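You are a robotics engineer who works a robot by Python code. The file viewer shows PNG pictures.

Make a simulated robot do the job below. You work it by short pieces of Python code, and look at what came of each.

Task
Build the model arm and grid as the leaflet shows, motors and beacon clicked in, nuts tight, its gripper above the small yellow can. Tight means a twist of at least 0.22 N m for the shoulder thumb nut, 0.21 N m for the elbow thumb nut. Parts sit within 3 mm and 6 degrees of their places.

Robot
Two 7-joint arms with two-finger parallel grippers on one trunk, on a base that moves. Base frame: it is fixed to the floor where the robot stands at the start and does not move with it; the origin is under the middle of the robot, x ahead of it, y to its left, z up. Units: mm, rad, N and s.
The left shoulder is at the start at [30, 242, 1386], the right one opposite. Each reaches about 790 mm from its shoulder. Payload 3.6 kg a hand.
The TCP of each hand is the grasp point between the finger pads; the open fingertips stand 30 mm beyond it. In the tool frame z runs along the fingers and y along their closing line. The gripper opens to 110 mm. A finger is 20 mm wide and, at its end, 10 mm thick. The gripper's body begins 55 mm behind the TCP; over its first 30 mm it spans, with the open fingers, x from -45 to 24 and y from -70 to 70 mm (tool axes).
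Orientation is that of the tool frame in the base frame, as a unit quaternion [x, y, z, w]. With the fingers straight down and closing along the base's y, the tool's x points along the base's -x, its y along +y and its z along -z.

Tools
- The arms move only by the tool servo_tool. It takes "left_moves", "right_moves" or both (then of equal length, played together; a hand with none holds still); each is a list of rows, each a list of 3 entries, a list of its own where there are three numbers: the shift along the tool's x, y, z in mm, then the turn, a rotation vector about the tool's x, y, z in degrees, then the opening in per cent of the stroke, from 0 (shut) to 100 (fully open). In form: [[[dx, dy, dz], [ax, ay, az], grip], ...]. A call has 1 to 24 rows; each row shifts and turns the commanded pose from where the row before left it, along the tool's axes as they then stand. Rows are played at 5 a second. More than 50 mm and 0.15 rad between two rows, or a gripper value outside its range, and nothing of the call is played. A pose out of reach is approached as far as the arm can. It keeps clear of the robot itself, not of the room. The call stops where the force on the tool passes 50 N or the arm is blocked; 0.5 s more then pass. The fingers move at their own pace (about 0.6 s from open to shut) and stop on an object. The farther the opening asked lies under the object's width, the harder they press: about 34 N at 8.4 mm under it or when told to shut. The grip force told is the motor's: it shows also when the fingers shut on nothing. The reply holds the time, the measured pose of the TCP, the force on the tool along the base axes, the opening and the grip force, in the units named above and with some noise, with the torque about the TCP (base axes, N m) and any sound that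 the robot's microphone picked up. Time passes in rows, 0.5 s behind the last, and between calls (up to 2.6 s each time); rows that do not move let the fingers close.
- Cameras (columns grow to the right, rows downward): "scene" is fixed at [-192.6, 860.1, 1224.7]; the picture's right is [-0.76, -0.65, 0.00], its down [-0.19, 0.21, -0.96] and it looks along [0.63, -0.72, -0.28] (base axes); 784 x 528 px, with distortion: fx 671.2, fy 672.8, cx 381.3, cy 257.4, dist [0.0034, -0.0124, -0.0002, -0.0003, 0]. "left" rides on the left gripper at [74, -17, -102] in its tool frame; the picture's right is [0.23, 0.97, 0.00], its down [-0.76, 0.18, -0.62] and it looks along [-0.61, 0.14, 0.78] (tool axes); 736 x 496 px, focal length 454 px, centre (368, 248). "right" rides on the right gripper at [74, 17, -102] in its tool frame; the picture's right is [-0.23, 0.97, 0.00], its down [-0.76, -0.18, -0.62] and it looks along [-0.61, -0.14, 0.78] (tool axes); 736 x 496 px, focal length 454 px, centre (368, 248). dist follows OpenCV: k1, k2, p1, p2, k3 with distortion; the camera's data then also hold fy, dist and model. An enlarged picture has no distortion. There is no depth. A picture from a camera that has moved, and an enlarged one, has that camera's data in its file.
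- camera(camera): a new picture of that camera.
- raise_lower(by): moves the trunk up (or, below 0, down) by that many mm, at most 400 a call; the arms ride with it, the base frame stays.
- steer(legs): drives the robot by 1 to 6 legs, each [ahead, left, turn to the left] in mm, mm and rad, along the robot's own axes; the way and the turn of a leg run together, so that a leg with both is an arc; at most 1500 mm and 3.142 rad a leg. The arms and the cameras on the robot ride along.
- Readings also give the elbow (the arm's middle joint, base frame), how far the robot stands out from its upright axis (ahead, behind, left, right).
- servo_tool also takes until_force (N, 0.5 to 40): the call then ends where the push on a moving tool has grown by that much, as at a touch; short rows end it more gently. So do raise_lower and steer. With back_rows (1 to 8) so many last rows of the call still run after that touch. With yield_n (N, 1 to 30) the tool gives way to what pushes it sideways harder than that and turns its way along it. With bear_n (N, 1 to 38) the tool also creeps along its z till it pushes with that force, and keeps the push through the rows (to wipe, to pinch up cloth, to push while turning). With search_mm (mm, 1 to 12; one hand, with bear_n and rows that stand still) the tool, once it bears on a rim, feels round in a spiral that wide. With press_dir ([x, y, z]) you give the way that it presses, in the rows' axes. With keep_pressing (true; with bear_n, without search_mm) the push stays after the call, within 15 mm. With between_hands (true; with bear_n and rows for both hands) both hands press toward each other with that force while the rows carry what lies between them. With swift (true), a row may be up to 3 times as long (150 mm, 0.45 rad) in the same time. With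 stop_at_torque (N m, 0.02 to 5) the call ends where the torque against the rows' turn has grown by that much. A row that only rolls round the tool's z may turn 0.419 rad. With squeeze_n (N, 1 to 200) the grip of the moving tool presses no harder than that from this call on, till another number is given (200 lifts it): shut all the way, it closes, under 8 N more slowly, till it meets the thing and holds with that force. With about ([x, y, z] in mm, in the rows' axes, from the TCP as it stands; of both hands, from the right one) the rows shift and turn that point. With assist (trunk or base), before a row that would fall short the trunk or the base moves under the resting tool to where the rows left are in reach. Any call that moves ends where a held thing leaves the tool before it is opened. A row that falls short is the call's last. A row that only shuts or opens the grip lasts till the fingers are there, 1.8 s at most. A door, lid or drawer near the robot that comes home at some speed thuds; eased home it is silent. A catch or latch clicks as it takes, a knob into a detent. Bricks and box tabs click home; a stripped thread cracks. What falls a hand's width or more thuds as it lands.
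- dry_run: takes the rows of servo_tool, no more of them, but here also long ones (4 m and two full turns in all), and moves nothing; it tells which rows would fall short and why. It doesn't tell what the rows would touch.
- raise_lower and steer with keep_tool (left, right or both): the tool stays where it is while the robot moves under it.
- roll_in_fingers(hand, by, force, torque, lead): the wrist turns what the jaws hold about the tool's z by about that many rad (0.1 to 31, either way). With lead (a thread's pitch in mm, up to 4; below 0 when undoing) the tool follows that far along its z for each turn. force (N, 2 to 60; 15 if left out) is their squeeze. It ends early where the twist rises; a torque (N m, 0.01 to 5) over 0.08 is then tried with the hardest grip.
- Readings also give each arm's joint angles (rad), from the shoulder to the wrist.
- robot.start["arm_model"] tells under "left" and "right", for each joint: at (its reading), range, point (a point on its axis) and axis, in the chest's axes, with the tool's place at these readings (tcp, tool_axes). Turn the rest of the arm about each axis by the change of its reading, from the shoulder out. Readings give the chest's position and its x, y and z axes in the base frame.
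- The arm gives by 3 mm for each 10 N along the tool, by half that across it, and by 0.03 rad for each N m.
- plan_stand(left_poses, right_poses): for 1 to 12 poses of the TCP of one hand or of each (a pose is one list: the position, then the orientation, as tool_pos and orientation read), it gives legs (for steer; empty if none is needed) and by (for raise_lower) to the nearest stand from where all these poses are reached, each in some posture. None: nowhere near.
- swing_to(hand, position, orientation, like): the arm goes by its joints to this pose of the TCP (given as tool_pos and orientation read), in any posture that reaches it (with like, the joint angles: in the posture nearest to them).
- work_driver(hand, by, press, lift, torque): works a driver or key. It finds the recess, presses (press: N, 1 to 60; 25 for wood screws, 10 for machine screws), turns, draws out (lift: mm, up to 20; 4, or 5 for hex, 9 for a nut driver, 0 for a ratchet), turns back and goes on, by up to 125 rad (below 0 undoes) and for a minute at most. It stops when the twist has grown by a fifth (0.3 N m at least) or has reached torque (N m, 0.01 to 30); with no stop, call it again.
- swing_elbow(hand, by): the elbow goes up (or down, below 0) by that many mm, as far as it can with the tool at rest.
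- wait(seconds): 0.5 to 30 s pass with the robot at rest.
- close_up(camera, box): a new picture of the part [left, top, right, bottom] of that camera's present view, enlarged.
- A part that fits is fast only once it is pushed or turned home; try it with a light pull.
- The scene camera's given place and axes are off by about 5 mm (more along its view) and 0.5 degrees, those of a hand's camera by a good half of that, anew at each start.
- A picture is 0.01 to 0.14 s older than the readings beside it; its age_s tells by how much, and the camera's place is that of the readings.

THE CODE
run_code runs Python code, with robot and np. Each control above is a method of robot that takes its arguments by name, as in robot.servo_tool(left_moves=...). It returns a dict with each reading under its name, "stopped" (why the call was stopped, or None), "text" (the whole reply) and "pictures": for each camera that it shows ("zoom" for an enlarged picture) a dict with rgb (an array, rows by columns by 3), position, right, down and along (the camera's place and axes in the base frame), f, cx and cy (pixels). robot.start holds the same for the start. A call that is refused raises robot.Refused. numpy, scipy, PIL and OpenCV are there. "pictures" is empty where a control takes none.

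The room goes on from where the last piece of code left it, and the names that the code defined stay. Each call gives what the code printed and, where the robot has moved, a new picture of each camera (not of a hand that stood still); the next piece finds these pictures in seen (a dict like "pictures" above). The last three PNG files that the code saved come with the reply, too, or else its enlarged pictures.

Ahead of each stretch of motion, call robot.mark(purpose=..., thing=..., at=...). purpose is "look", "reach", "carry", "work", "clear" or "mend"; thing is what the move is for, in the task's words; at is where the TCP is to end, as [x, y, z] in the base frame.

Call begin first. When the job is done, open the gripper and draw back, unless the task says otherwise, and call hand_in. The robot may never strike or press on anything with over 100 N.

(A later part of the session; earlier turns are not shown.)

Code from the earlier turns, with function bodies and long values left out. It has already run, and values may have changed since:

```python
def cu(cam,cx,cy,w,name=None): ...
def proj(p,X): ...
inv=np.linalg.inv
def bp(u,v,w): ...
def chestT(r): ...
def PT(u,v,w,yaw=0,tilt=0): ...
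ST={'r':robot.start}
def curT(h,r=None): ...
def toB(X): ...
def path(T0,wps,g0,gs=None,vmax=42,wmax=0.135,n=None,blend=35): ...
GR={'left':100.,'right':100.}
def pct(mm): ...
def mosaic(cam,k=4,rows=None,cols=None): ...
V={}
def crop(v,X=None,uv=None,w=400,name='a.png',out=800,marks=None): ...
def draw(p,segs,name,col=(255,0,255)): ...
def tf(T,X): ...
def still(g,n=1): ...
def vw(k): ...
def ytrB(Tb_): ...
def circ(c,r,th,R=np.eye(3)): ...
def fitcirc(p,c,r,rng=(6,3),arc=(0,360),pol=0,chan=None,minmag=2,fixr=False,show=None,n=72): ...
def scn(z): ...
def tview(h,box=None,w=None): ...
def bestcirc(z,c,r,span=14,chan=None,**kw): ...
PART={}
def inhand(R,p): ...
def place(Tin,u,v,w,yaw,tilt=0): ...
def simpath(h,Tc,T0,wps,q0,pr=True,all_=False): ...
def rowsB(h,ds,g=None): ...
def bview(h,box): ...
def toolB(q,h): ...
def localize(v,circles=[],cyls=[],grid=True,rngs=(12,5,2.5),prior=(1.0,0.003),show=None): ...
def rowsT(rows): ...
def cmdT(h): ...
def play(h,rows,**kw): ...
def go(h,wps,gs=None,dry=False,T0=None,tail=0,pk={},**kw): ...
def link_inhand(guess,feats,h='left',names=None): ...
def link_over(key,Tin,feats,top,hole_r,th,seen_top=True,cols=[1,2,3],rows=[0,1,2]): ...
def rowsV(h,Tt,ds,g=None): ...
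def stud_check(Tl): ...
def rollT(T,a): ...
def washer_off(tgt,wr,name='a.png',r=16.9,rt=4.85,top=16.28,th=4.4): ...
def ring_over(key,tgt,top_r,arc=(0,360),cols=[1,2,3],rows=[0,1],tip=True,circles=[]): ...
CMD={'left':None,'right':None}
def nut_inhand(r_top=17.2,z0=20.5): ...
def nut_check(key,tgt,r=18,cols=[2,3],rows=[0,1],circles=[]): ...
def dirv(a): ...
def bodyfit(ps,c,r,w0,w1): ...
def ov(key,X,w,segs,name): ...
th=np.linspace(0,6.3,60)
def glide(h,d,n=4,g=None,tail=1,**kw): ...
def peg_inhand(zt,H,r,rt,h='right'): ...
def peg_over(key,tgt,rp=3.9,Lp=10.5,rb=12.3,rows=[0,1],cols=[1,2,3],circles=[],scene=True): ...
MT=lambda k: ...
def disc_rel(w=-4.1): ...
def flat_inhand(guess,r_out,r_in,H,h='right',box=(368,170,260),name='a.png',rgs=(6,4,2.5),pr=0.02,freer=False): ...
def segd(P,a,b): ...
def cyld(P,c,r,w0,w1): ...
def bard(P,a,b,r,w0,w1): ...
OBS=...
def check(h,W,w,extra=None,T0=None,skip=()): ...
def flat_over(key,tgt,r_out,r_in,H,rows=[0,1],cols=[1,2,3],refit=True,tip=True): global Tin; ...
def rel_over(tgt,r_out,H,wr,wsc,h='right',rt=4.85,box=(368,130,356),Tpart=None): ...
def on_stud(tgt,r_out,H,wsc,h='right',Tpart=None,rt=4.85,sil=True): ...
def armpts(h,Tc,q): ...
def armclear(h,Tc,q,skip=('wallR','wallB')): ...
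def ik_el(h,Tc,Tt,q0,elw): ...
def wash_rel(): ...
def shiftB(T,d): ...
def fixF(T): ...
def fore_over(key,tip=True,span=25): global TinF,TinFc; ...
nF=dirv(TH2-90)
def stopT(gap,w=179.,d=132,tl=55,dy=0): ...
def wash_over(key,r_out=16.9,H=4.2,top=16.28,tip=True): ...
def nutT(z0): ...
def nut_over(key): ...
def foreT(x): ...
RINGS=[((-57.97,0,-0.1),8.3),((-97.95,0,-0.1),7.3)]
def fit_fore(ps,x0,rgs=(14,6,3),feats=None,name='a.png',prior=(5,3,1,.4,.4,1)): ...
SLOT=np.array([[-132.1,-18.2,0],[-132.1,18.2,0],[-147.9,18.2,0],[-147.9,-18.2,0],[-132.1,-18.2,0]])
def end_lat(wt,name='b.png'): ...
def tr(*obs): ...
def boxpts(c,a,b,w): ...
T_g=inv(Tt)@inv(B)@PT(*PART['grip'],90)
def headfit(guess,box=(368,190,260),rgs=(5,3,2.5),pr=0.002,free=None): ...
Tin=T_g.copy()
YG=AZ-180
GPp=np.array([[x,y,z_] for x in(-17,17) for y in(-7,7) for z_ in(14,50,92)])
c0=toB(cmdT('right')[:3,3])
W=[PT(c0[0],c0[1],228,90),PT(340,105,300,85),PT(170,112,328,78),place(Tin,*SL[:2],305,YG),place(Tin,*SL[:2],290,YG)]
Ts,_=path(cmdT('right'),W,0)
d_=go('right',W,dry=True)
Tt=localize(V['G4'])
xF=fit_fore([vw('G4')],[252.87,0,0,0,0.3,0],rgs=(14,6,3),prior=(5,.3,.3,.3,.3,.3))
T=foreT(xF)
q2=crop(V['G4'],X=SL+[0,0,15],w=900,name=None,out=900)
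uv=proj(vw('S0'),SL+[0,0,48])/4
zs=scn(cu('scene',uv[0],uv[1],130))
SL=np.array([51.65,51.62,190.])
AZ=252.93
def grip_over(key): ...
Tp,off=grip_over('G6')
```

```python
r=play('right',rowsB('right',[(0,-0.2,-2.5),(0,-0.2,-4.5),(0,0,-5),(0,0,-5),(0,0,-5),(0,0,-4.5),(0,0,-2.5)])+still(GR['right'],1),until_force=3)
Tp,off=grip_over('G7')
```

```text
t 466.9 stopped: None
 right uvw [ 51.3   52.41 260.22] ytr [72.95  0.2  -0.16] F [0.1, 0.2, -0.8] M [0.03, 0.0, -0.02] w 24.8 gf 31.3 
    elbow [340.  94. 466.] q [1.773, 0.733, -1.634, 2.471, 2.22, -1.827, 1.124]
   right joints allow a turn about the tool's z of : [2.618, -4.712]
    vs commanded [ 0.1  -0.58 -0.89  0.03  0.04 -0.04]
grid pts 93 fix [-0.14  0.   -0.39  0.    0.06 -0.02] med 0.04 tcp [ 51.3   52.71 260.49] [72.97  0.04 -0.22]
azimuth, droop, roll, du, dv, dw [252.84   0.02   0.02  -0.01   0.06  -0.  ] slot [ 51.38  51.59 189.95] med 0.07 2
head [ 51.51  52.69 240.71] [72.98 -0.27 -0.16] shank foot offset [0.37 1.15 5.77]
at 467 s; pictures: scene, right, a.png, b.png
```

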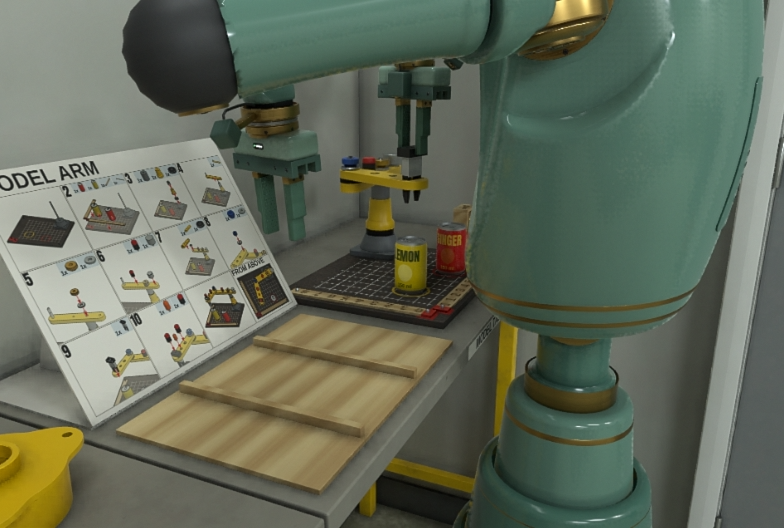

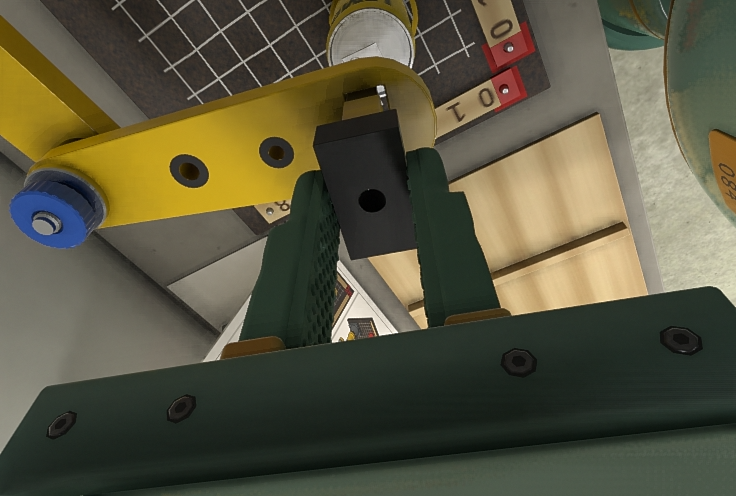

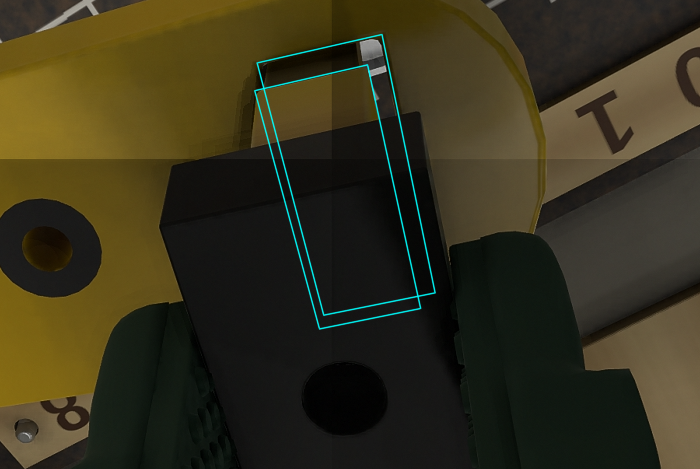

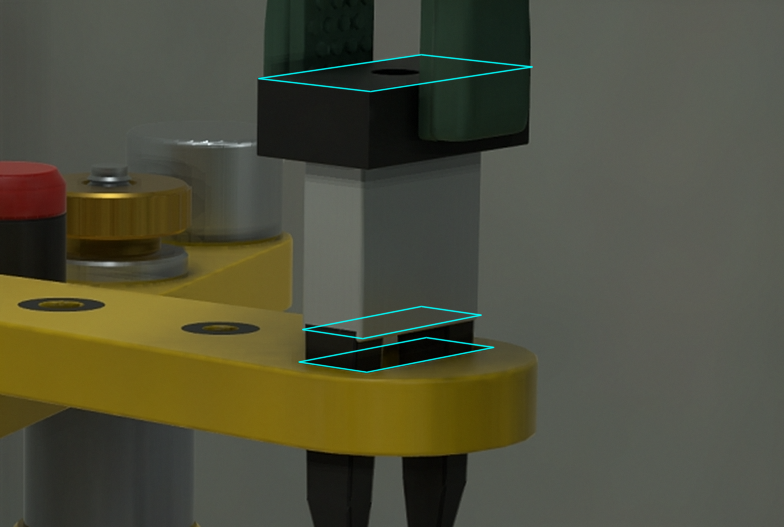

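```python
r=play('right',rowsB('right',[(-0.15,-0.5,-1),(-0.1,-0.35,-1.5),(0,0,-1.5),(0,0,-1.5),(0,0,-2),(0,0,-3.5),(0,0,-5),(0,0,-5),(0,0,-5),(0,0,-4.5),(0,0,-3),(0,0,-2),(0,0,-1.3),(0,0,-1)]),until_force=4)
Tp,off=grip_over('G8')
```

```text
t 470.4 stopped: stopped in row 14 (right hand): the force on the tool changed by as much as was asked; the commanded pose now lies on the row's line, as far along as the tool got
 right uvw [ 50.88  52.84 223.32] ytr [72.95  0.2  -0.16] F [0.7, -0.7, 1.0] M [0.02, 0.0, 0.0] w 24.8 gf 31.2 
    elbow [335.  97. 434.] q [1.667, 0.724, -1.688, 2.47, 2.063, -1.805, 1.127]
   right joints allow a turn about the tool's z of : [2.094, -4.712]
   stopped in row 14 (right hand) : the force on the tool changed by as much as was asked; the commanded pose now lies on the row's line, as far along as the tool got
grid pts 116 fix [-2.35  0.8  -0.28 -0.05 -0.04 -0.03] med 0.03 tcp [ 50.73  51.73 223.59] [72.99  0.11 -0.17]
azimuth, droop, roll, du, dv, dw [252.83  -0.06   0.03   0.07   0.1   -0.05] slot [ 51.44  51.64 190.1 ] med 0.07 2
head [ 50.9   51.7  203.81] [73.  -0.2 -0.1] shank foot offset [ -0.36   0.09 -31.29]
at 470 s; pictures: scene, right, a.png, b.png
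```

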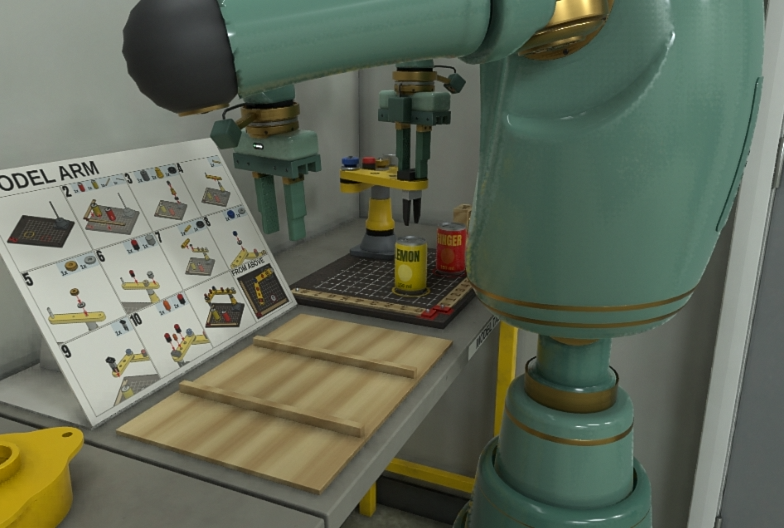

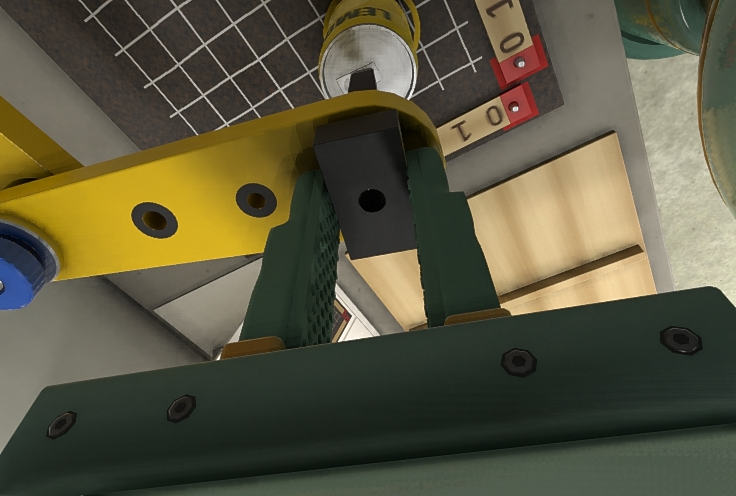

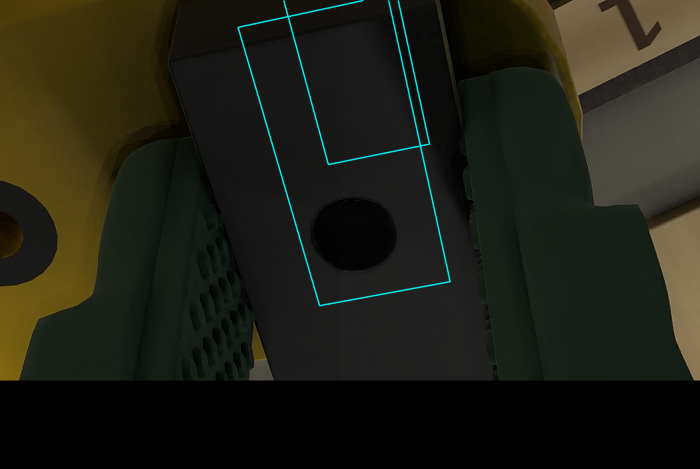

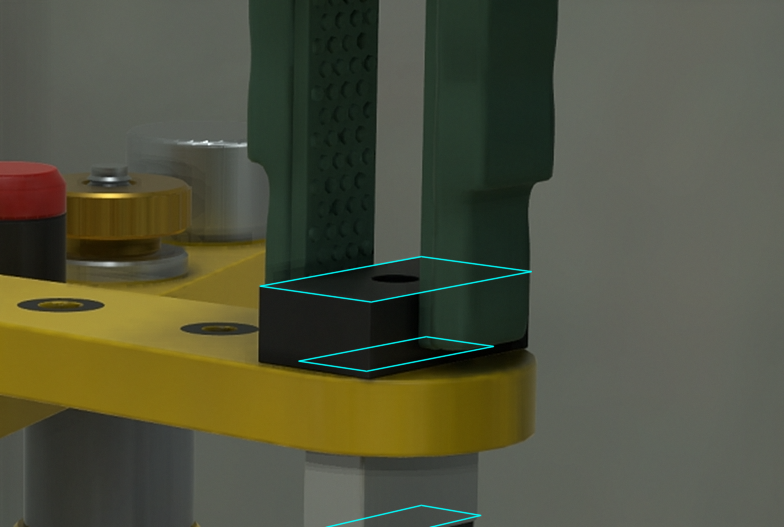

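```python
T=foreT([252.85,0,0,0.05,0.1,0]); HF={'mot':tf(T,[-57.97,0,0])[0],'be':tf(T,[-97.95,0,0])[0],'head':np.array([50.9,51.7,203.8])}; print(HF)
OBS['head']=lambda P:bard(P,HF['head'][:2]+12*nF,HF['head'][:2]-12*nF,16,110,204); OBS['stand']=lambda P:bard(P,(418,82),(446,82),20,0,69); OBS['m3']=lambda P:cyld(P,PART['m3'],12.4,0,36); OBS['be']=lambda P:cyld(P,PART['be'],8.5,0,32)
W=[PT(51,53,268,73),PT(190,100,262,66),PT(360,40,190,55),PT(432.1,-38.2,115,50),PT(432.1,-38.2,74,50)]
check('right',W[1:]+[PT(432.1,-38.2,40.5,50)],38,T0=W[0]); simpath('right',chestT(ST['r']),curT('right'),W+[PT(432.1,-38.2,40.5,50)],ST['r']['right_joint angles'])
d_=go('right',W+[PT(432.1,-38.2,40.5,50)],dry=True); assert 'every row' in d_['text']
robot.mark(purpose='clear',thing='gripper part',at=W[0][:3,3].tolist())
r=play('right',still(pct(36),1))
robot.mark(purpose='reach',thing='motor',at=list(bp(432.1,-38.2,40.5)))
r=go('right',W,[pct(36)]+[pct(39)]*4,tail=1)
V['P1']=mosaic('right',rows=[0,1,2]); sh=[]; Tt=localize(V['P1'],[MT('m2')],show=sh)
q2=crop(V['P1'],X=np.array([432,-38,20.]),w=1400,name=None,out=600); draw(q2,[circ(s_[1],s_[2],th) for s_ in sh]+[circ((432.1,-38.2,4),12.3,th)],'a.png',col=(0,255,255))
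```

```text
{'mot': array([ 75.66, 130.01, 190.  ]), 'be': array([ 63.87,  91.81, 190.  ]), 'head': array([ 50.9,  51.7, 203.8])}
right {'mot': 59, 'wallR': 53, 'stand': 36, 'fore': 46, 'head': 32, 'm3': 16, 'be': 29}
right end q [ 1.16  1.88 -2.03  2.08  1.38 -0.83 -0.22] max err 0.0 elbow [ 484. -212.  456.] max elbow u 487 max|q7| 1.14 max q4 2.47
16 rows; every row is in reach
t 471.2 stopped: None
 right uvw [ 51.22  52.95 223.52] ytr [72.95  0.2  -0.16] F [0.4, 0.2, 0.7] M [-0.02, 0.01, 0.0] w 35.9 gf 0.0 
    elbow [335.  97. 434.] q [1.667, 0.726, -1.688, 2.471, 2.063, -1.805, 1.126]
   left_mean force : [0.0, -0.22, 0.23]
   right_mean force : [-0.15, -0.44, 0.41]
   right joints allow a turn about the tool's z of : [2.094, -4.712]
    vs commanded [ 0.3  -0.21 -0.2  -0.   -0.   -0.  ]
t 474.5 stopped: None
 right uvw [429.98 -37.37  72.18] ytr [50.   -0.03 -0.09] F [0.8, 0.1, -0.4] M [0.0, 0.0, -0.01] w 38.4 gf 0.0 
    elbow [ 464. -289.  407.] q [1.688, 2.117, -2.229, 2.161, 1.525, -1.274, -0.276]
   right joints allow a turn about the tool's z of : [3.316, -2.618]
    vs commanded [-2.16  0.73  1.82  0.09  0.03 -0.  ]
grid pts 0 fix [-0.32  0.02 -0.22 -0.   -0.02 -0.  ] med 0.18 tcp [430.43 -38.06  72.98] [49.93 -0.12 -0.05]
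at 474 s; pictures: scene, right, a.png
```

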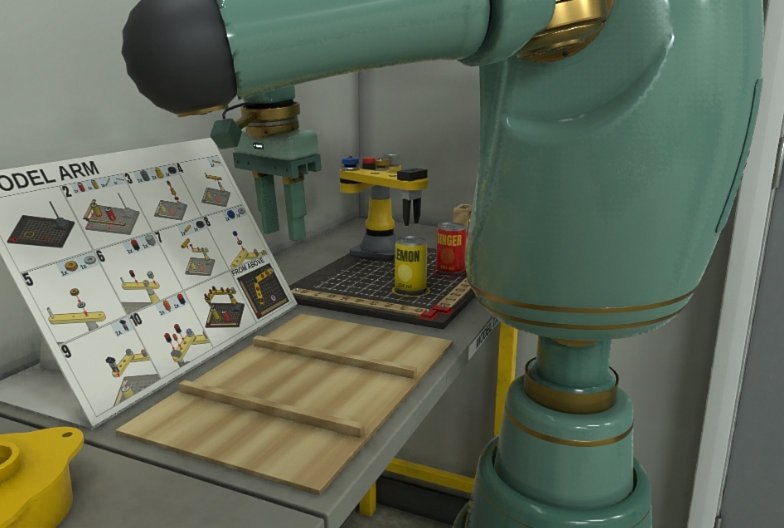

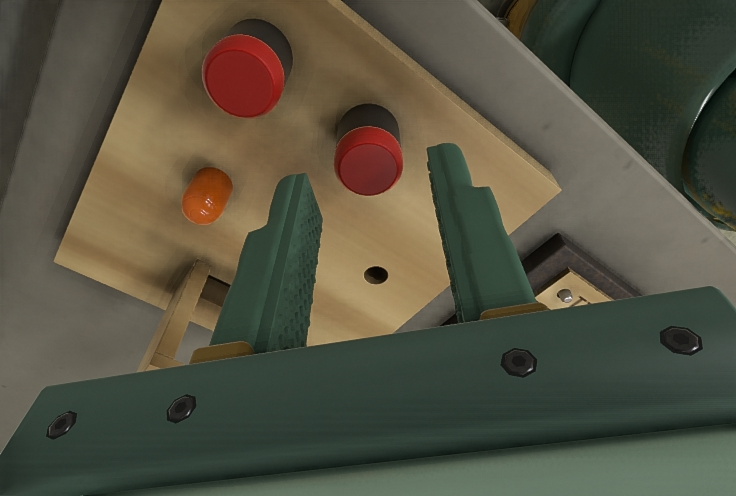

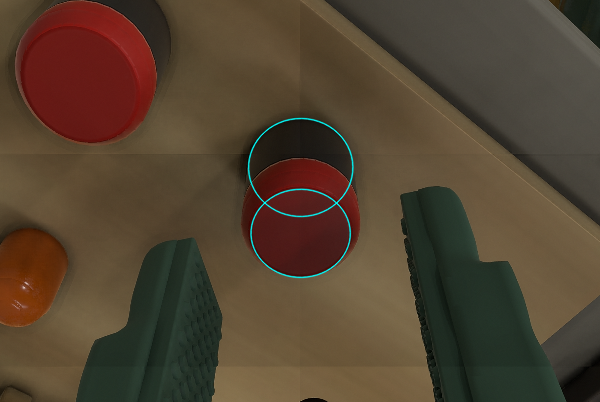

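```python
r=glide('right',(1.2,-0.1,-32.0),n=3,g=pct(35))
V['P2']=mosaic('right',rows=[0,1,2]); sh=[]; Tt=localize(V['P2'],[MT('m2'),MT('m3')],show=sh); print('motor in tool',tf(inv(Tt),PART['m2']))
q2=crop(V['P2'],X=np.array([450,-38,20.]),w=1600,name=None,out=600); draw(q2,[circ(s_[1],s_[2],th) for s_ in sh]+[circ((432.1,-38.2,4),12.3,th)],'a.png',col=(0,255,255))
```

```text
t 475.5 stopped: None
 right uvw [432.73 -39.71  41.98] ytr [49.84 -0.03 -0.09] F [-0.2, -1.0, 0.0] M [0.02, -0.02, 0.0] w 35.2 gf 0.2 
    elbow [ 472. -268.  407.] q [1.691, 2.04, -2.351, 2.084, 1.435, -1.126, -0.283]
   right joints allow a turn about the tool's z of : [3.316, -2.618]
    vs commanded [ 1.02  1.23 -0.44  0.06  0.02  0.16]
grid pts 0 fix [ 0.37 -0.78 -0.3   0.03  0.02 -0.02] med 0.15 tcp [432.82 -38.48  42.18] [49.91 -0.18 -0.07]
motor in tool [[-0.76  0.26  6.68]]
at 476 s; pictures: scene, right, a.png
```

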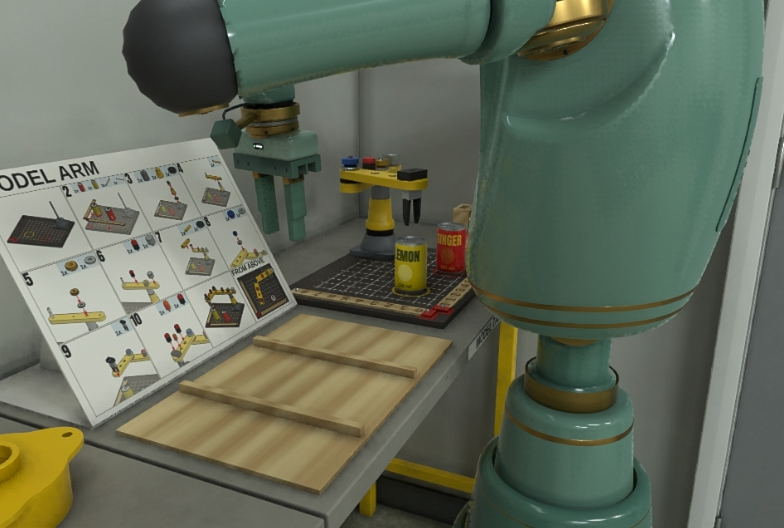

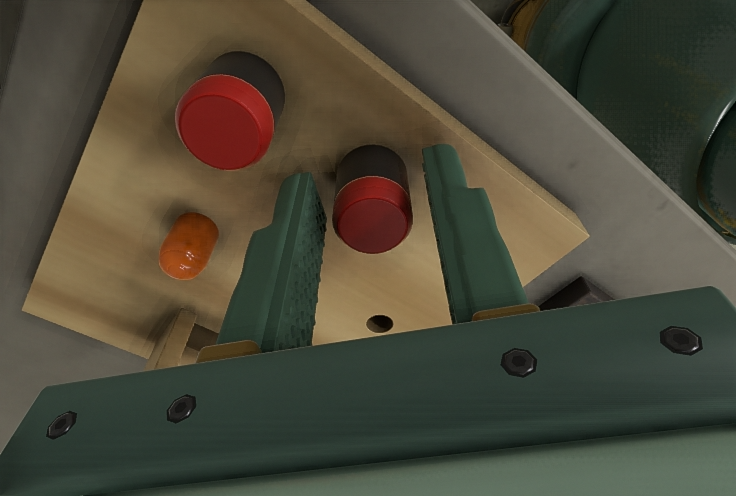

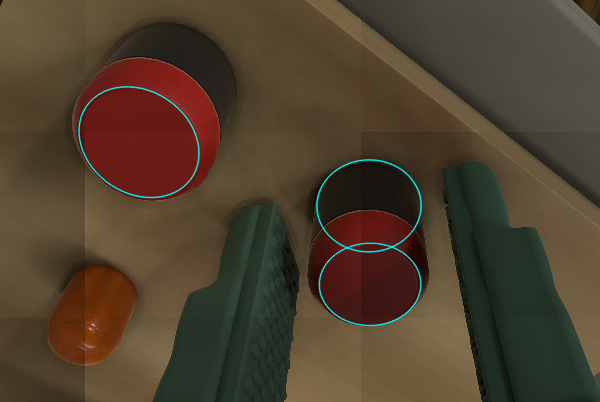

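```python
r=play('right',still(pct(15),2))
robot.mark(purpose='carry',thing='motor',at=list(bp(*HF['mot'][:2],244)))
r=play('right',rowsB('right',[(0,0,3),(0,0,6),(0,0,8)]),until_force=20)
top_,foot_=peg_inhand(6.7,31.4,12.3,10.3)
assert not r['stopped'] and 22<r['right_gripper_width']<26
Tin=inhand(np.eye(3),foot_+[0.2,0,0]); YA=22
PEG=np.array([[x,y,z_] for x in(-12,12) for y in(-12,12) for z_ in(0,11)])
W=[PT(428,-34,135,50),PT(310,70,255,38),PT(160,115,275,27),place(Tin,*HF['mot'][:2],226,YA),place(Tin,*HF['mot'][:2],207,YA)]
check('right',W,24,tf(Tin,PEG)); d_=go('right',W+[place(Tin,*HF['mot'][:2],190,YA)],dry=True); assert 'every row' in d_['text']
r=go('right',W,tail=1)
Tt,c=peg_over('P3',HF['mot'],rows=[0,1,2],cols=[0,1,2,3]); print('head hole',fitcirc(vw('P3'),HF['head'],4.4,(10,4)))
```

```text
t 476.3 stopped: None
 right uvw [432.95 -39.67  41.98] ytr [49.84 -0.06  0.07] F [-0.8, 0.0, -0.1] M [-0.01, 0.01, 0.03] w 23.7 gf 27.8 
    elbow [ 472. -268.  407.] q [1.689, 2.042, -2.349, 2.087, 1.433, -1.127, -0.279]
   left_mean force : [-0.03, -0.03, 0.13]
   right_mean force : [0.0, -0.37, -0.02]
   right joints allow a turn about the tool's z of : [3.316, -2.618]
    vs commanded [ 0.91  0.75 -0.33 -0.11  0.05  0.12]
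t 477.6 stopped: None
 right uvw [431.47 -37.59  59.98] ytr [50.   -0.19 -0.12] F [0.2, 0.2, -0.3] M [0.01, 0.01, -0.02] w 23.7 gf 28.7 
    elbow [ 469. -267.  422.] q [1.597, 2.053, -2.236, 2.129, 1.477, -1.145, -0.274]
   right joints allow a turn about the tool's z of : [3.316, -2.618]
    vs commanded [-1.8  -0.11 -1.25  0.11  0.16 -0.07]
top [-0.29  0.17  6.7 ] (np.float64(0.3996249985155721), 60) foot [-0.89  0.15 38.1 ] (np.float64(0.5233596217628284), 71)
right {'link': 35, 'mot': 56, 'stud': 20, 'wallR': 53, 'stand': 56, 'fore': 6, 'head': 42, 'm3': 16, 'be': 36}
15 rows; every row is in reach
t 480.9 stopped: None
 right uvw [ 76.49 129.45 245.63] ytr [21.89  0.1  -0.12] F [-0.4, -0.1, -0.8] M [0.02, 0.0, 0.02] w 23.7 gf 27.8 
    elbow [359.  79. 415.] q [1.532, 0.819, -1.447, 2.236, 2.217, -2.032, 1.796]
   right joints allow a turn about the tool's z of : [1.745, -5.236]
    vs commanded [ 0.13 -0.42 -0.53  0.12 -0.1   0.11]
grid pts 71 fix [-1.8   1.62 -0.17 -0.02 -0.03 -0.  ] med 0.04 tcp [ 76.77 130.3  246.47] [21.9  -0.01 -0.11]
foot [ 76.44 130.91 208.37] offset by grid [ 0.78  0.9  18.37]
   scene radius 3.99 offset 1.15
   predicted 0.48184304920148746
head hole (array([ 50.9,  51.7, 203.8]), np.float64(4.4), np.float64(nan), 0)
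at 481 s; pictures: scene, right, a.png, b.png
```

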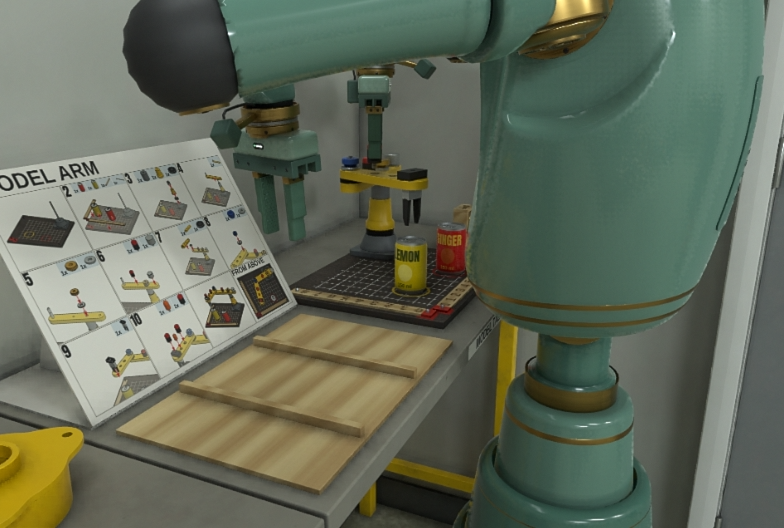

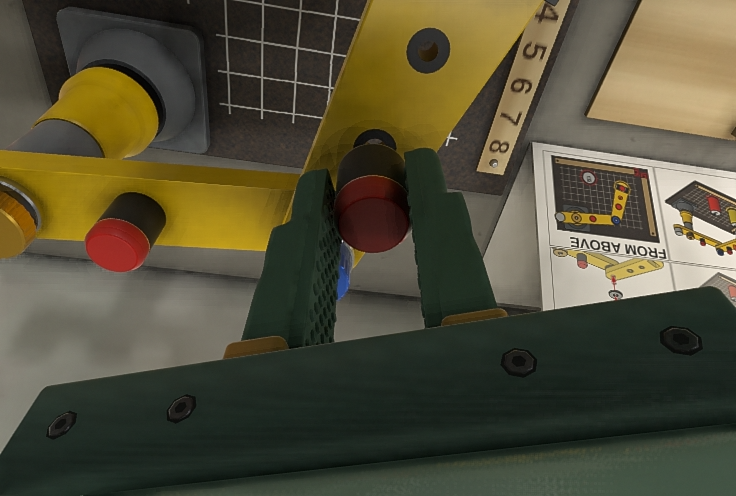

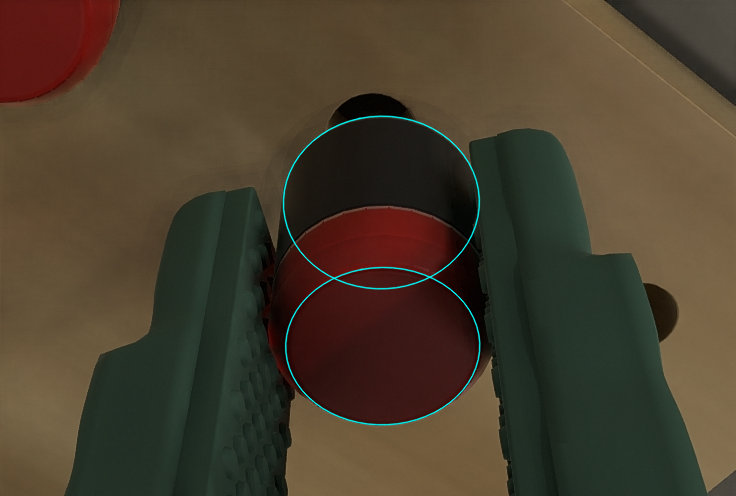

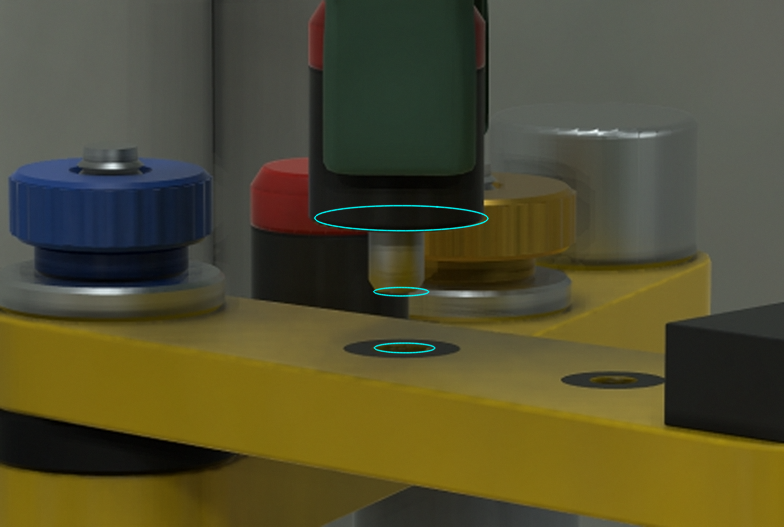

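```python
r=glide('right',(-0.45,-0.8,-5.3),n=2)
Tt,c=peg_over('P4',HF['mot'],rows=[0,1],cols=[1,2,3]); print('beacon ring',fitcirc(vw('P4'),HF['be'],7.3,(8,4))[0]-HF['be'])
```

```text
t 481.5 stopped: None
 right uvw [ 75.18 128.89 241.23] ytr [22.    0.21 -0.16] F [0.3, -0.1, -0.4] M [0.01, 0.0, 0.01] w 23.7 gf 28.3 
    elbow [360.  78. 410.] q [1.52, 0.817, -1.45, 2.241, 2.196, -2.025, 1.798]
   right joints allow a turn about the tool's z of : [1.745, -5.236]
    vs commanded [-0.45  0.39 -1.29  0.13 -0.18 -0.03]
grid pts 72 fix [-0.88  0.16 -0.31  0.01 -0.03 -0.04] med 0.04 tcp [ 75.56 128.85 241.66] [22.    0.14 -0.14]
foot [ 75.22 129.55 203.56] offset by grid [-0.44 -0.45 13.56]
   scene radius 3.99 offset 0.62
   predicted -0.22491971419424792
beacon ring [-0.1   0.03  0.  ]
at 482 s; pictures: scene, right, b.png
```

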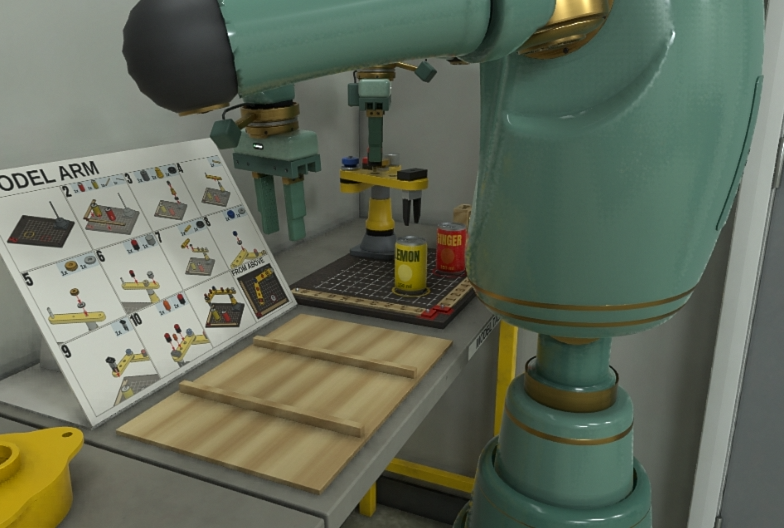

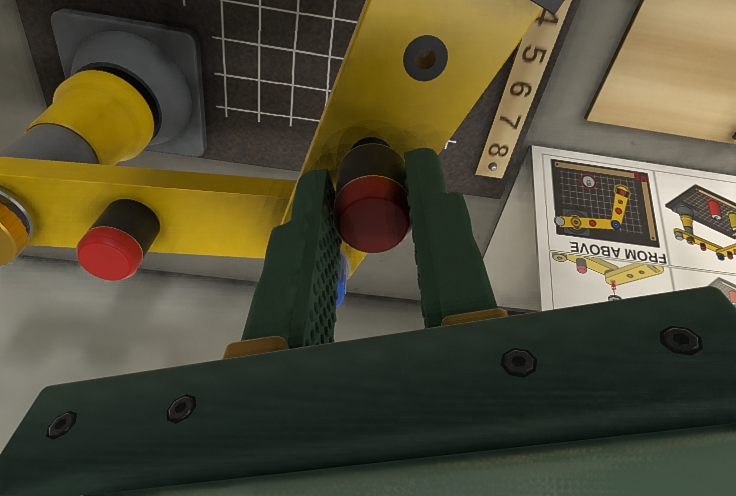

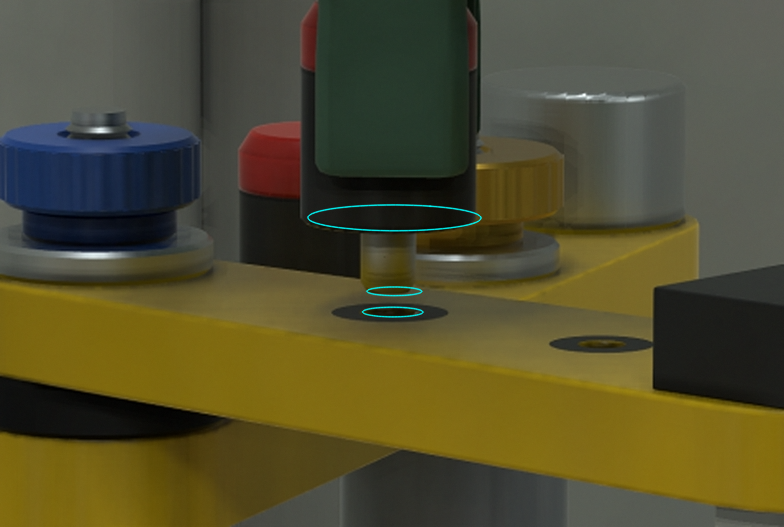

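```python
robot.mark(purpose='work',thing='motor (click into forearm)',at=list(bp(76,129.4,228)))
r=play('right',rowsB('right',[(0.25,0,-1.2),(0,0,-2),(0,0,-2),(0,0,-2),(0,0,-2),(0,0,-1.7),(0,0,-1.5),(0,0,-1.2),(0,0,-1)]),until_force=6)
def seat(key,tgt,ring=None):
    V[key]=mosaic('right',rows=[0,1],cols=[1,2,3]); Tt=localize(V[key]); print('foot offset',(Tt@Tin)[:3,3]-tgt)
    uv=proj(vw('S0'),tgt+[0,0,5])/4; z=scn(cu('scene',uv[0],uv[1],66,'b.png')); return Tt
Tt=seat('P5',HF['mot']); print('beacon ring',fitcirc(vw('P5'),HF['be'],7.3,(8,4))[0]-HF['be'])
```

```text
t 483.9 stopped: stopped in row 9 (right hand): the force on the tool changed by as much as was asked; the commanded pose now lies on the row's line, as far along as the tool got
 right uvw [ 73.07 127.73 227.63] ytr [22.    0.13 -0.01] F [2.0, 1.1, -2.3] M [0.06, -0.03, 0.0] w 23.7 gf 28.5 
    elbow [360.  78. 402.] q [1.484, 0.82, -1.457, 2.241, 2.147, -2.005, 1.782]
   right joints allow a turn about the tool's z of : [1.396, -5.236]
   heard : snap
   stopped in row 9 (right hand) : the force on the tool changed by as much as was asked; the commanded pose now lies on the row's line, as far along as the tool got
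grid pts 77 fix [-0.51  0.   -0.99 -0.    0.03 -0.04] med 0.07 tcp [ 75.61 128.94 228.52] [21.99  0.07 -0.18]
foot offset [-0.34 -0.39  0.42]
beacon ring [-0.42  0.01  0.  ]
at 484 s; pictures: scene, right, b.png
```

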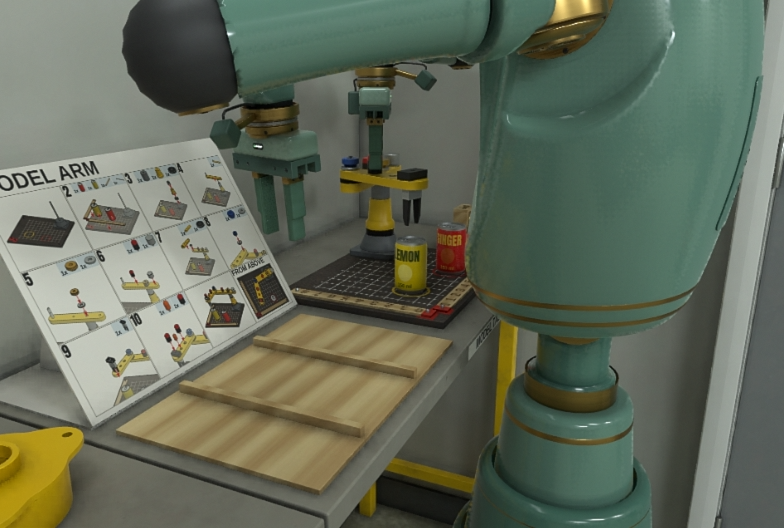

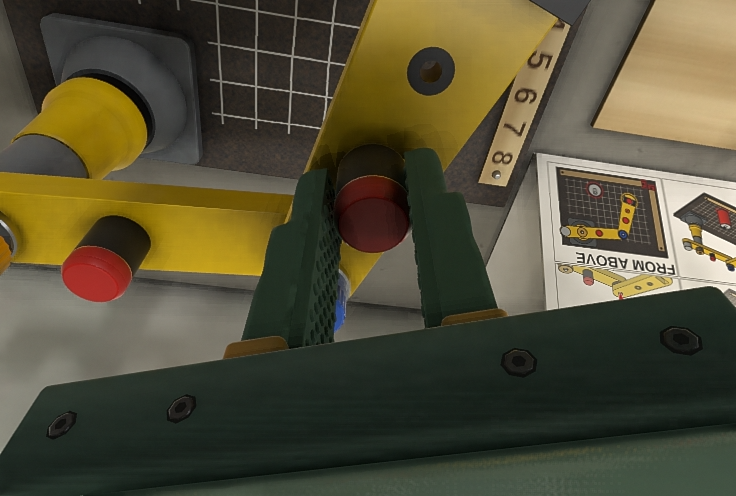

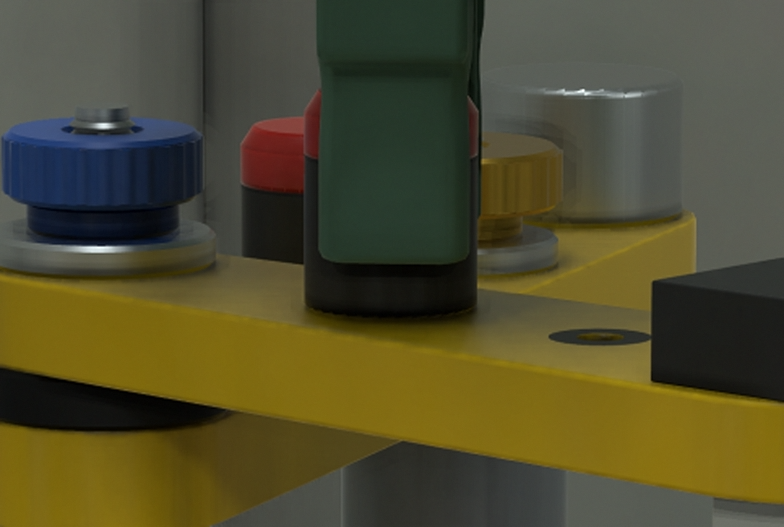

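```python
r=play('right',rowsB('right',[(0,0,0.4),(0,0,0.3)])+still(GR['right'],2))
Tt=seat('P6',HF['mot']); print('beacon ring',fitcirc(vw('P6'),HF['be'],7.3,(8,4))[0]-HF['be'])
```

```text
t 484.8 stopped: None
 right uvw [ 73.07 127.73 227.63] ytr [22.    0.13 -0.01] F [1.3, 1.2, -1.9] M [0.02, 0.02, 0.01] w 23.7 gf 28.6 
    elbow [360.  78. 402.] q [1.484, 0.82, -1.456, 2.241, 2.147, -2.007, 1.782]
   left_mean force : [-0.14, 0.03, -0.09]
   right_mean force : [1.23, 1.79, -1.63]
   right joints allow a turn about the tool's z of : [1.396, -5.236]
    vs commanded [ 0.   0.   0.7  0.  -0.   0. ]
grid pts 77 fix [-0.47  0.01 -0.99 -0.    0.03 -0.04] med 0.07 tcp [ 75.64 128.92 228.53] [22.    0.07 -0.17]
foot offset [-0.32 -0.42  0.43]
beacon ring [-0.37 -0.01  0.  ]
at 485 s; pictures: scene, b.png
```

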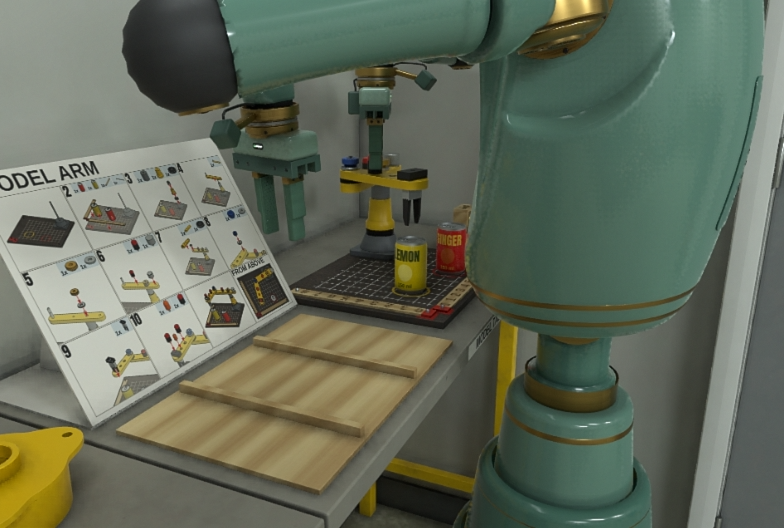

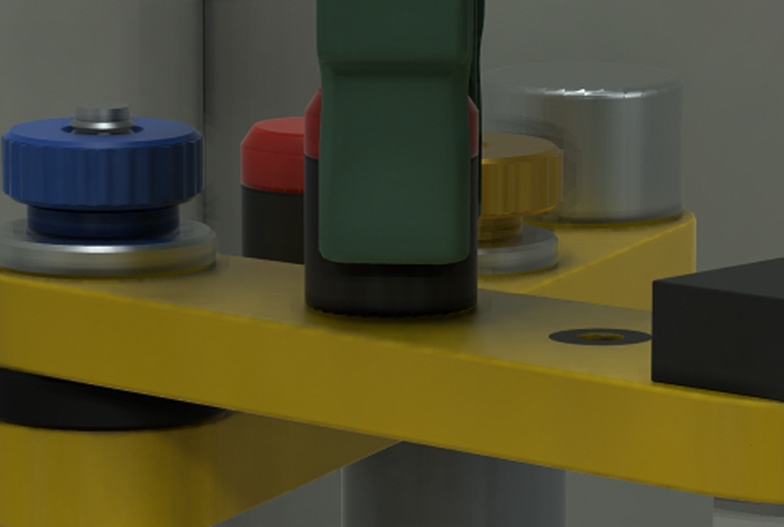

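```python
r=play('right',rowsB('right',[(0,0,0.45),(0,0,0.4)])+still(GR['right'],2))
Tt=seat('P6',HF['mot']); print('beacon ring',fitcirc(vw('P6'),HF['be'],7.3,(8,4))[0]-HF['be'])
```

```text
t 485.7 stopped: None
 right uvw [ 73.17 127.7  227.73] ytr [22.    0.13 -0.01] F [0.6, 1.0, -5.0] M [0.07, 0.01, -0.01] w 23.7 gf 28.3 
    elbow [360.  78. 402.] q [1.484, 0.82, -1.457, 2.243, 2.147, -2.005, 1.782]
   left_mean force : [0.21, -0.03, 0.14]
   right_mean force : [1.28, 2.17, -4.72]
   right joints allow a turn about the tool's z of : [1.396, -5.236]
    vs commanded [ 0.06 -0.08  1.27  0.   -0.    0.  ]
grid pts 77 fix [-0.56 -0.01 -1.04 -0.    0.03 -0.04] med 0.06 tcp [ 75.72 128.92 228.61] [22.01  0.05 -0.15]
foot offset [-0.25 -0.44  0.51]
beacon ring [-0.3  -0.01  0.  ]
at 486 s; pictures: scene, b.png
```

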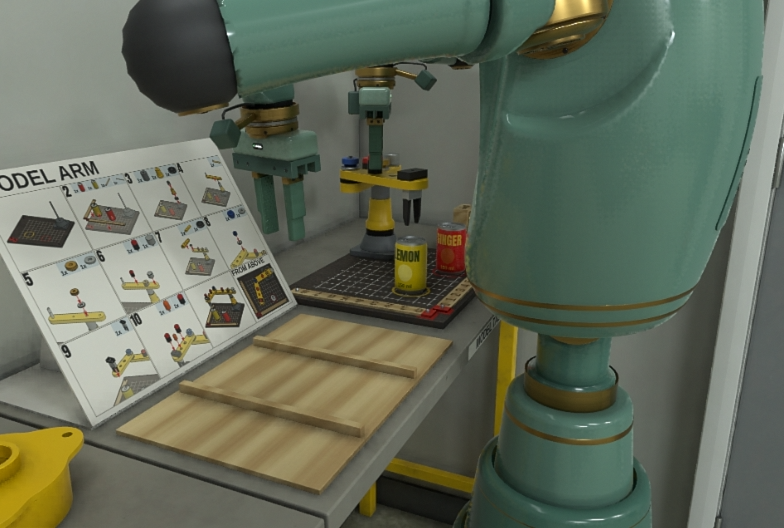

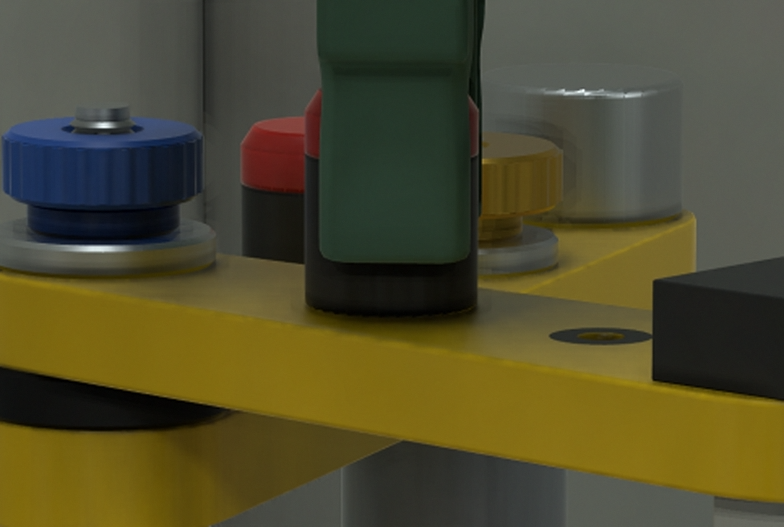

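```python
OBS['motA']=lambda P:cyld(P,HF['mot'],12.4,190,222); OBS.pop('be')
YB=12
W=[PT(76,129,272,22),PT(200,112,270,20),PT(400,50,195,14),PT(472.2,21.8,112,YB),PT(472.2,21.8,70,YB)]
check('right',W[1:]+[PT(472.2,21.8,40,YB)],32,T0=W[0]); simpath('right',chestT(ST['r']),curT('right'),W+[PT(472.2,21.8,40,YB)],ST['r']['right_joint angles'])
d_=go('right',W+[PT(472.2,21.8,40,YB)],dry=True); assert 'every row' in d_['text']
robot.mark(purpose='clear',thing='motor',at=W[0][:3,3].tolist())
r=play('right',rowsB('right',[(0,0,-0.8)],pct(34))); CMD['right']=None
robot.mark(purpose='reach',thing='beacon',at=list(bp(472.2,21.8,40)))
r=go('right',W,[pct(34)]+[pct(32)]*4,tail=1)
def be_rel(name='a.png'):
    q=bview('right',(368,160,220)); Tt=toolB(q,'right'); sh=[]; y=ytrB(Tt)[0]
    f=bestcirc(q,(472.2,21.8,4),8.36,span=25,chan=(1,-1,-1)); f=fitcirc(q,(f[0][0],f[0][1],4),8.36,(8,3),arc=(y+195,y+345),fixr=True,show=sh)
    print('foot',f,'tcp',Tt[:3,3],ytrB(Tt)); draw(q,[circ(f[0]+[0,0,h_],8.36,th) for h_ in(0,20)],name,col=(0,255,255)); return Tt,f[0]
q=bview('right',(368,160,220)); Tt=toolB(q,'right'); print(Tt[:3,3]); draw(q,[circ((472.2,21.8,4+h_),8.36,th) for h_ in(0,20)],'a.png',col=(0,255,255))
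V['Q1']=mosaic('right',rows=[0,1,2]); Tt=localize(V['Q1'],[MT('m3')])
```

```text
right {'mot': 57, 'stud': 35, 'wallR': 31, 'stand': 26, 'fore': 51, 'head': 54, 'm3': 40, 'motA': 19}
right end q [ 1.    1.75 -1.78  1.83  1.66 -0.85  0.24] max err 0.0 elbow [ 486. -169.  447.] max elbow u 486 max|q7| 1.81 max q4 2.38
16 rows; every row is in reach
t 487.4 stopped: None
 right uvw [ 76.23 127.87 227.83] ytr [22.    0.13 -0.01] F [-0.4, 0.1, 0.0] M [-0.02, 0.05, -0.03] w 33.6 gf 0.0 
    elbow [361.  78. 407.] q [1.485, 0.822, -1.457, 2.243, 2.15, -2.005, 1.78]
   right joints allow a turn about the tool's z of : [1.396, -5.236]
    vs commanded [ 1.04 -2.96  0.06  0.   -0.    0.  ]
t 490.7 stopped: None
 right uvw [473.22  21.63  70.27] ytr [12.1   0.02  0.03] F [0.2, -0.5, 0.1] M [0.0, 0.01, 0.01] w 32.8 gf 0.0 
    elbow [ 486. -204.  440.] q [1.353, 1.848, -1.965, 1.901, 1.695, -1.065, 0.257]
   right joints allow a turn about the tool's z of : [2.618, -3.142]
    vs commanded [ 0.38 -0.96 -0.27 -0.03 -0.02 -0.1 ]
[473.64  22.32  70.59]
grid pts 0 fix [-0.17 -0.18 -0.13  0.02 -0.01 -0.01] med 0.09 tcp [473.98  22.86  70.97] [12.03 -0.08 -0.06]
at 491 s; pictures: scene, right, a.png
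```

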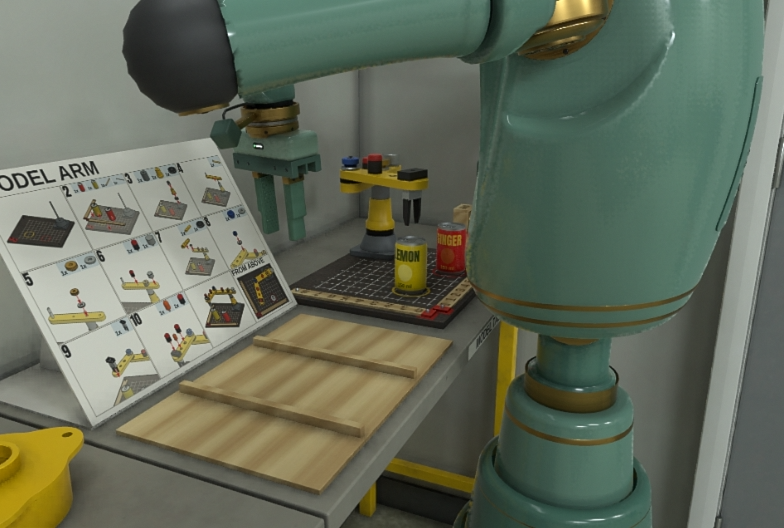

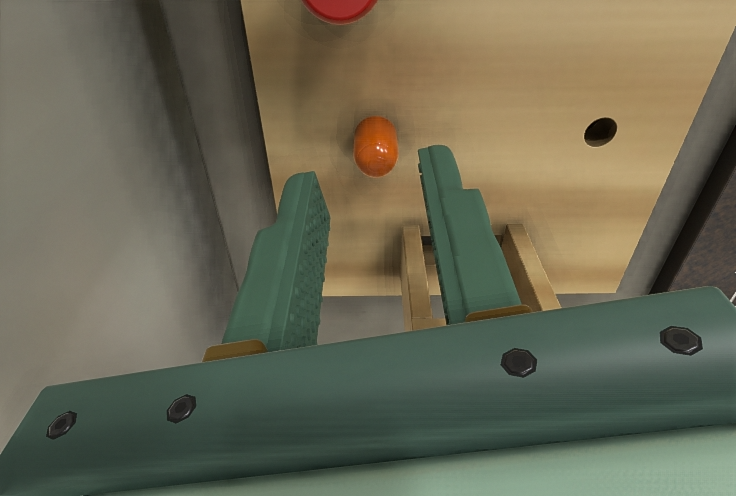

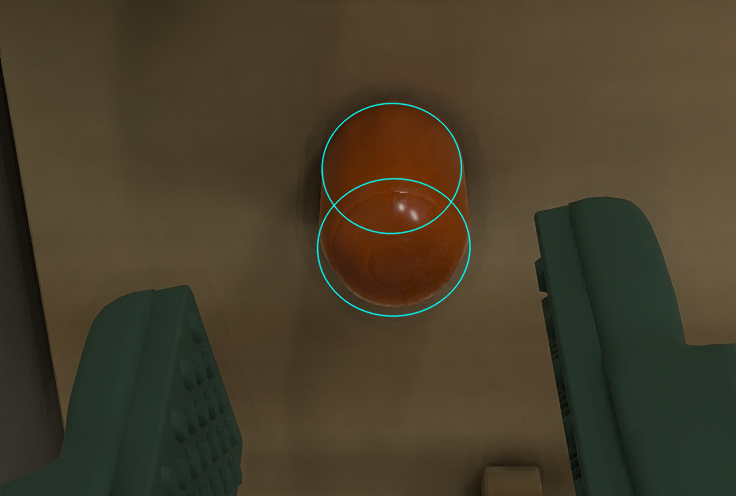

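```python
r=glide('right',(-1.1,-0.4,-31.0),n=3,g=pct(28))
def be_tool(zf):
    q=tview('right',(368,170,200)); f=fitcirc(q,(0,0,zf),8.36,(25,8,3),arc=(-75,75),fixr=True,chan=(1,-1,-1),minmag=1); print('foot in tool',f); draw(q,[circ(f[0]-[0,0,h_],8.36,th) for h_ in(0,15)],'a.png',col=(0,255,255)); return f[0]
zf=toB(r['right_tool_pos'])[2]+0.5-4; ft_=be_tool(zf)
```

```text
t 491.6 stopped: None
 right uvw [470.46  22.22  38.48] ytr [12.1  -0.06  0.17] F [0.1, 0.3, 0.2] M [0.0, 0.01, -0.01] w 27.8 gf 0.1 
    elbow [ 486. -181.  436.] q [1.318, 1.773, -2.042, 1.845, 1.632, -0.929, 0.253]
   right joints allow a turn about the tool's z of : [2.618, -3.142]
    vs commanded [-1.03  0.71  0.59 -0.16  0.07 -0.07]
foot in tool (array([-0.66, -1.01, 34.98]), 8.36, np.float64(0.17096577387997808), 64)
at 492 s; pictures: scene, right, a.png
```

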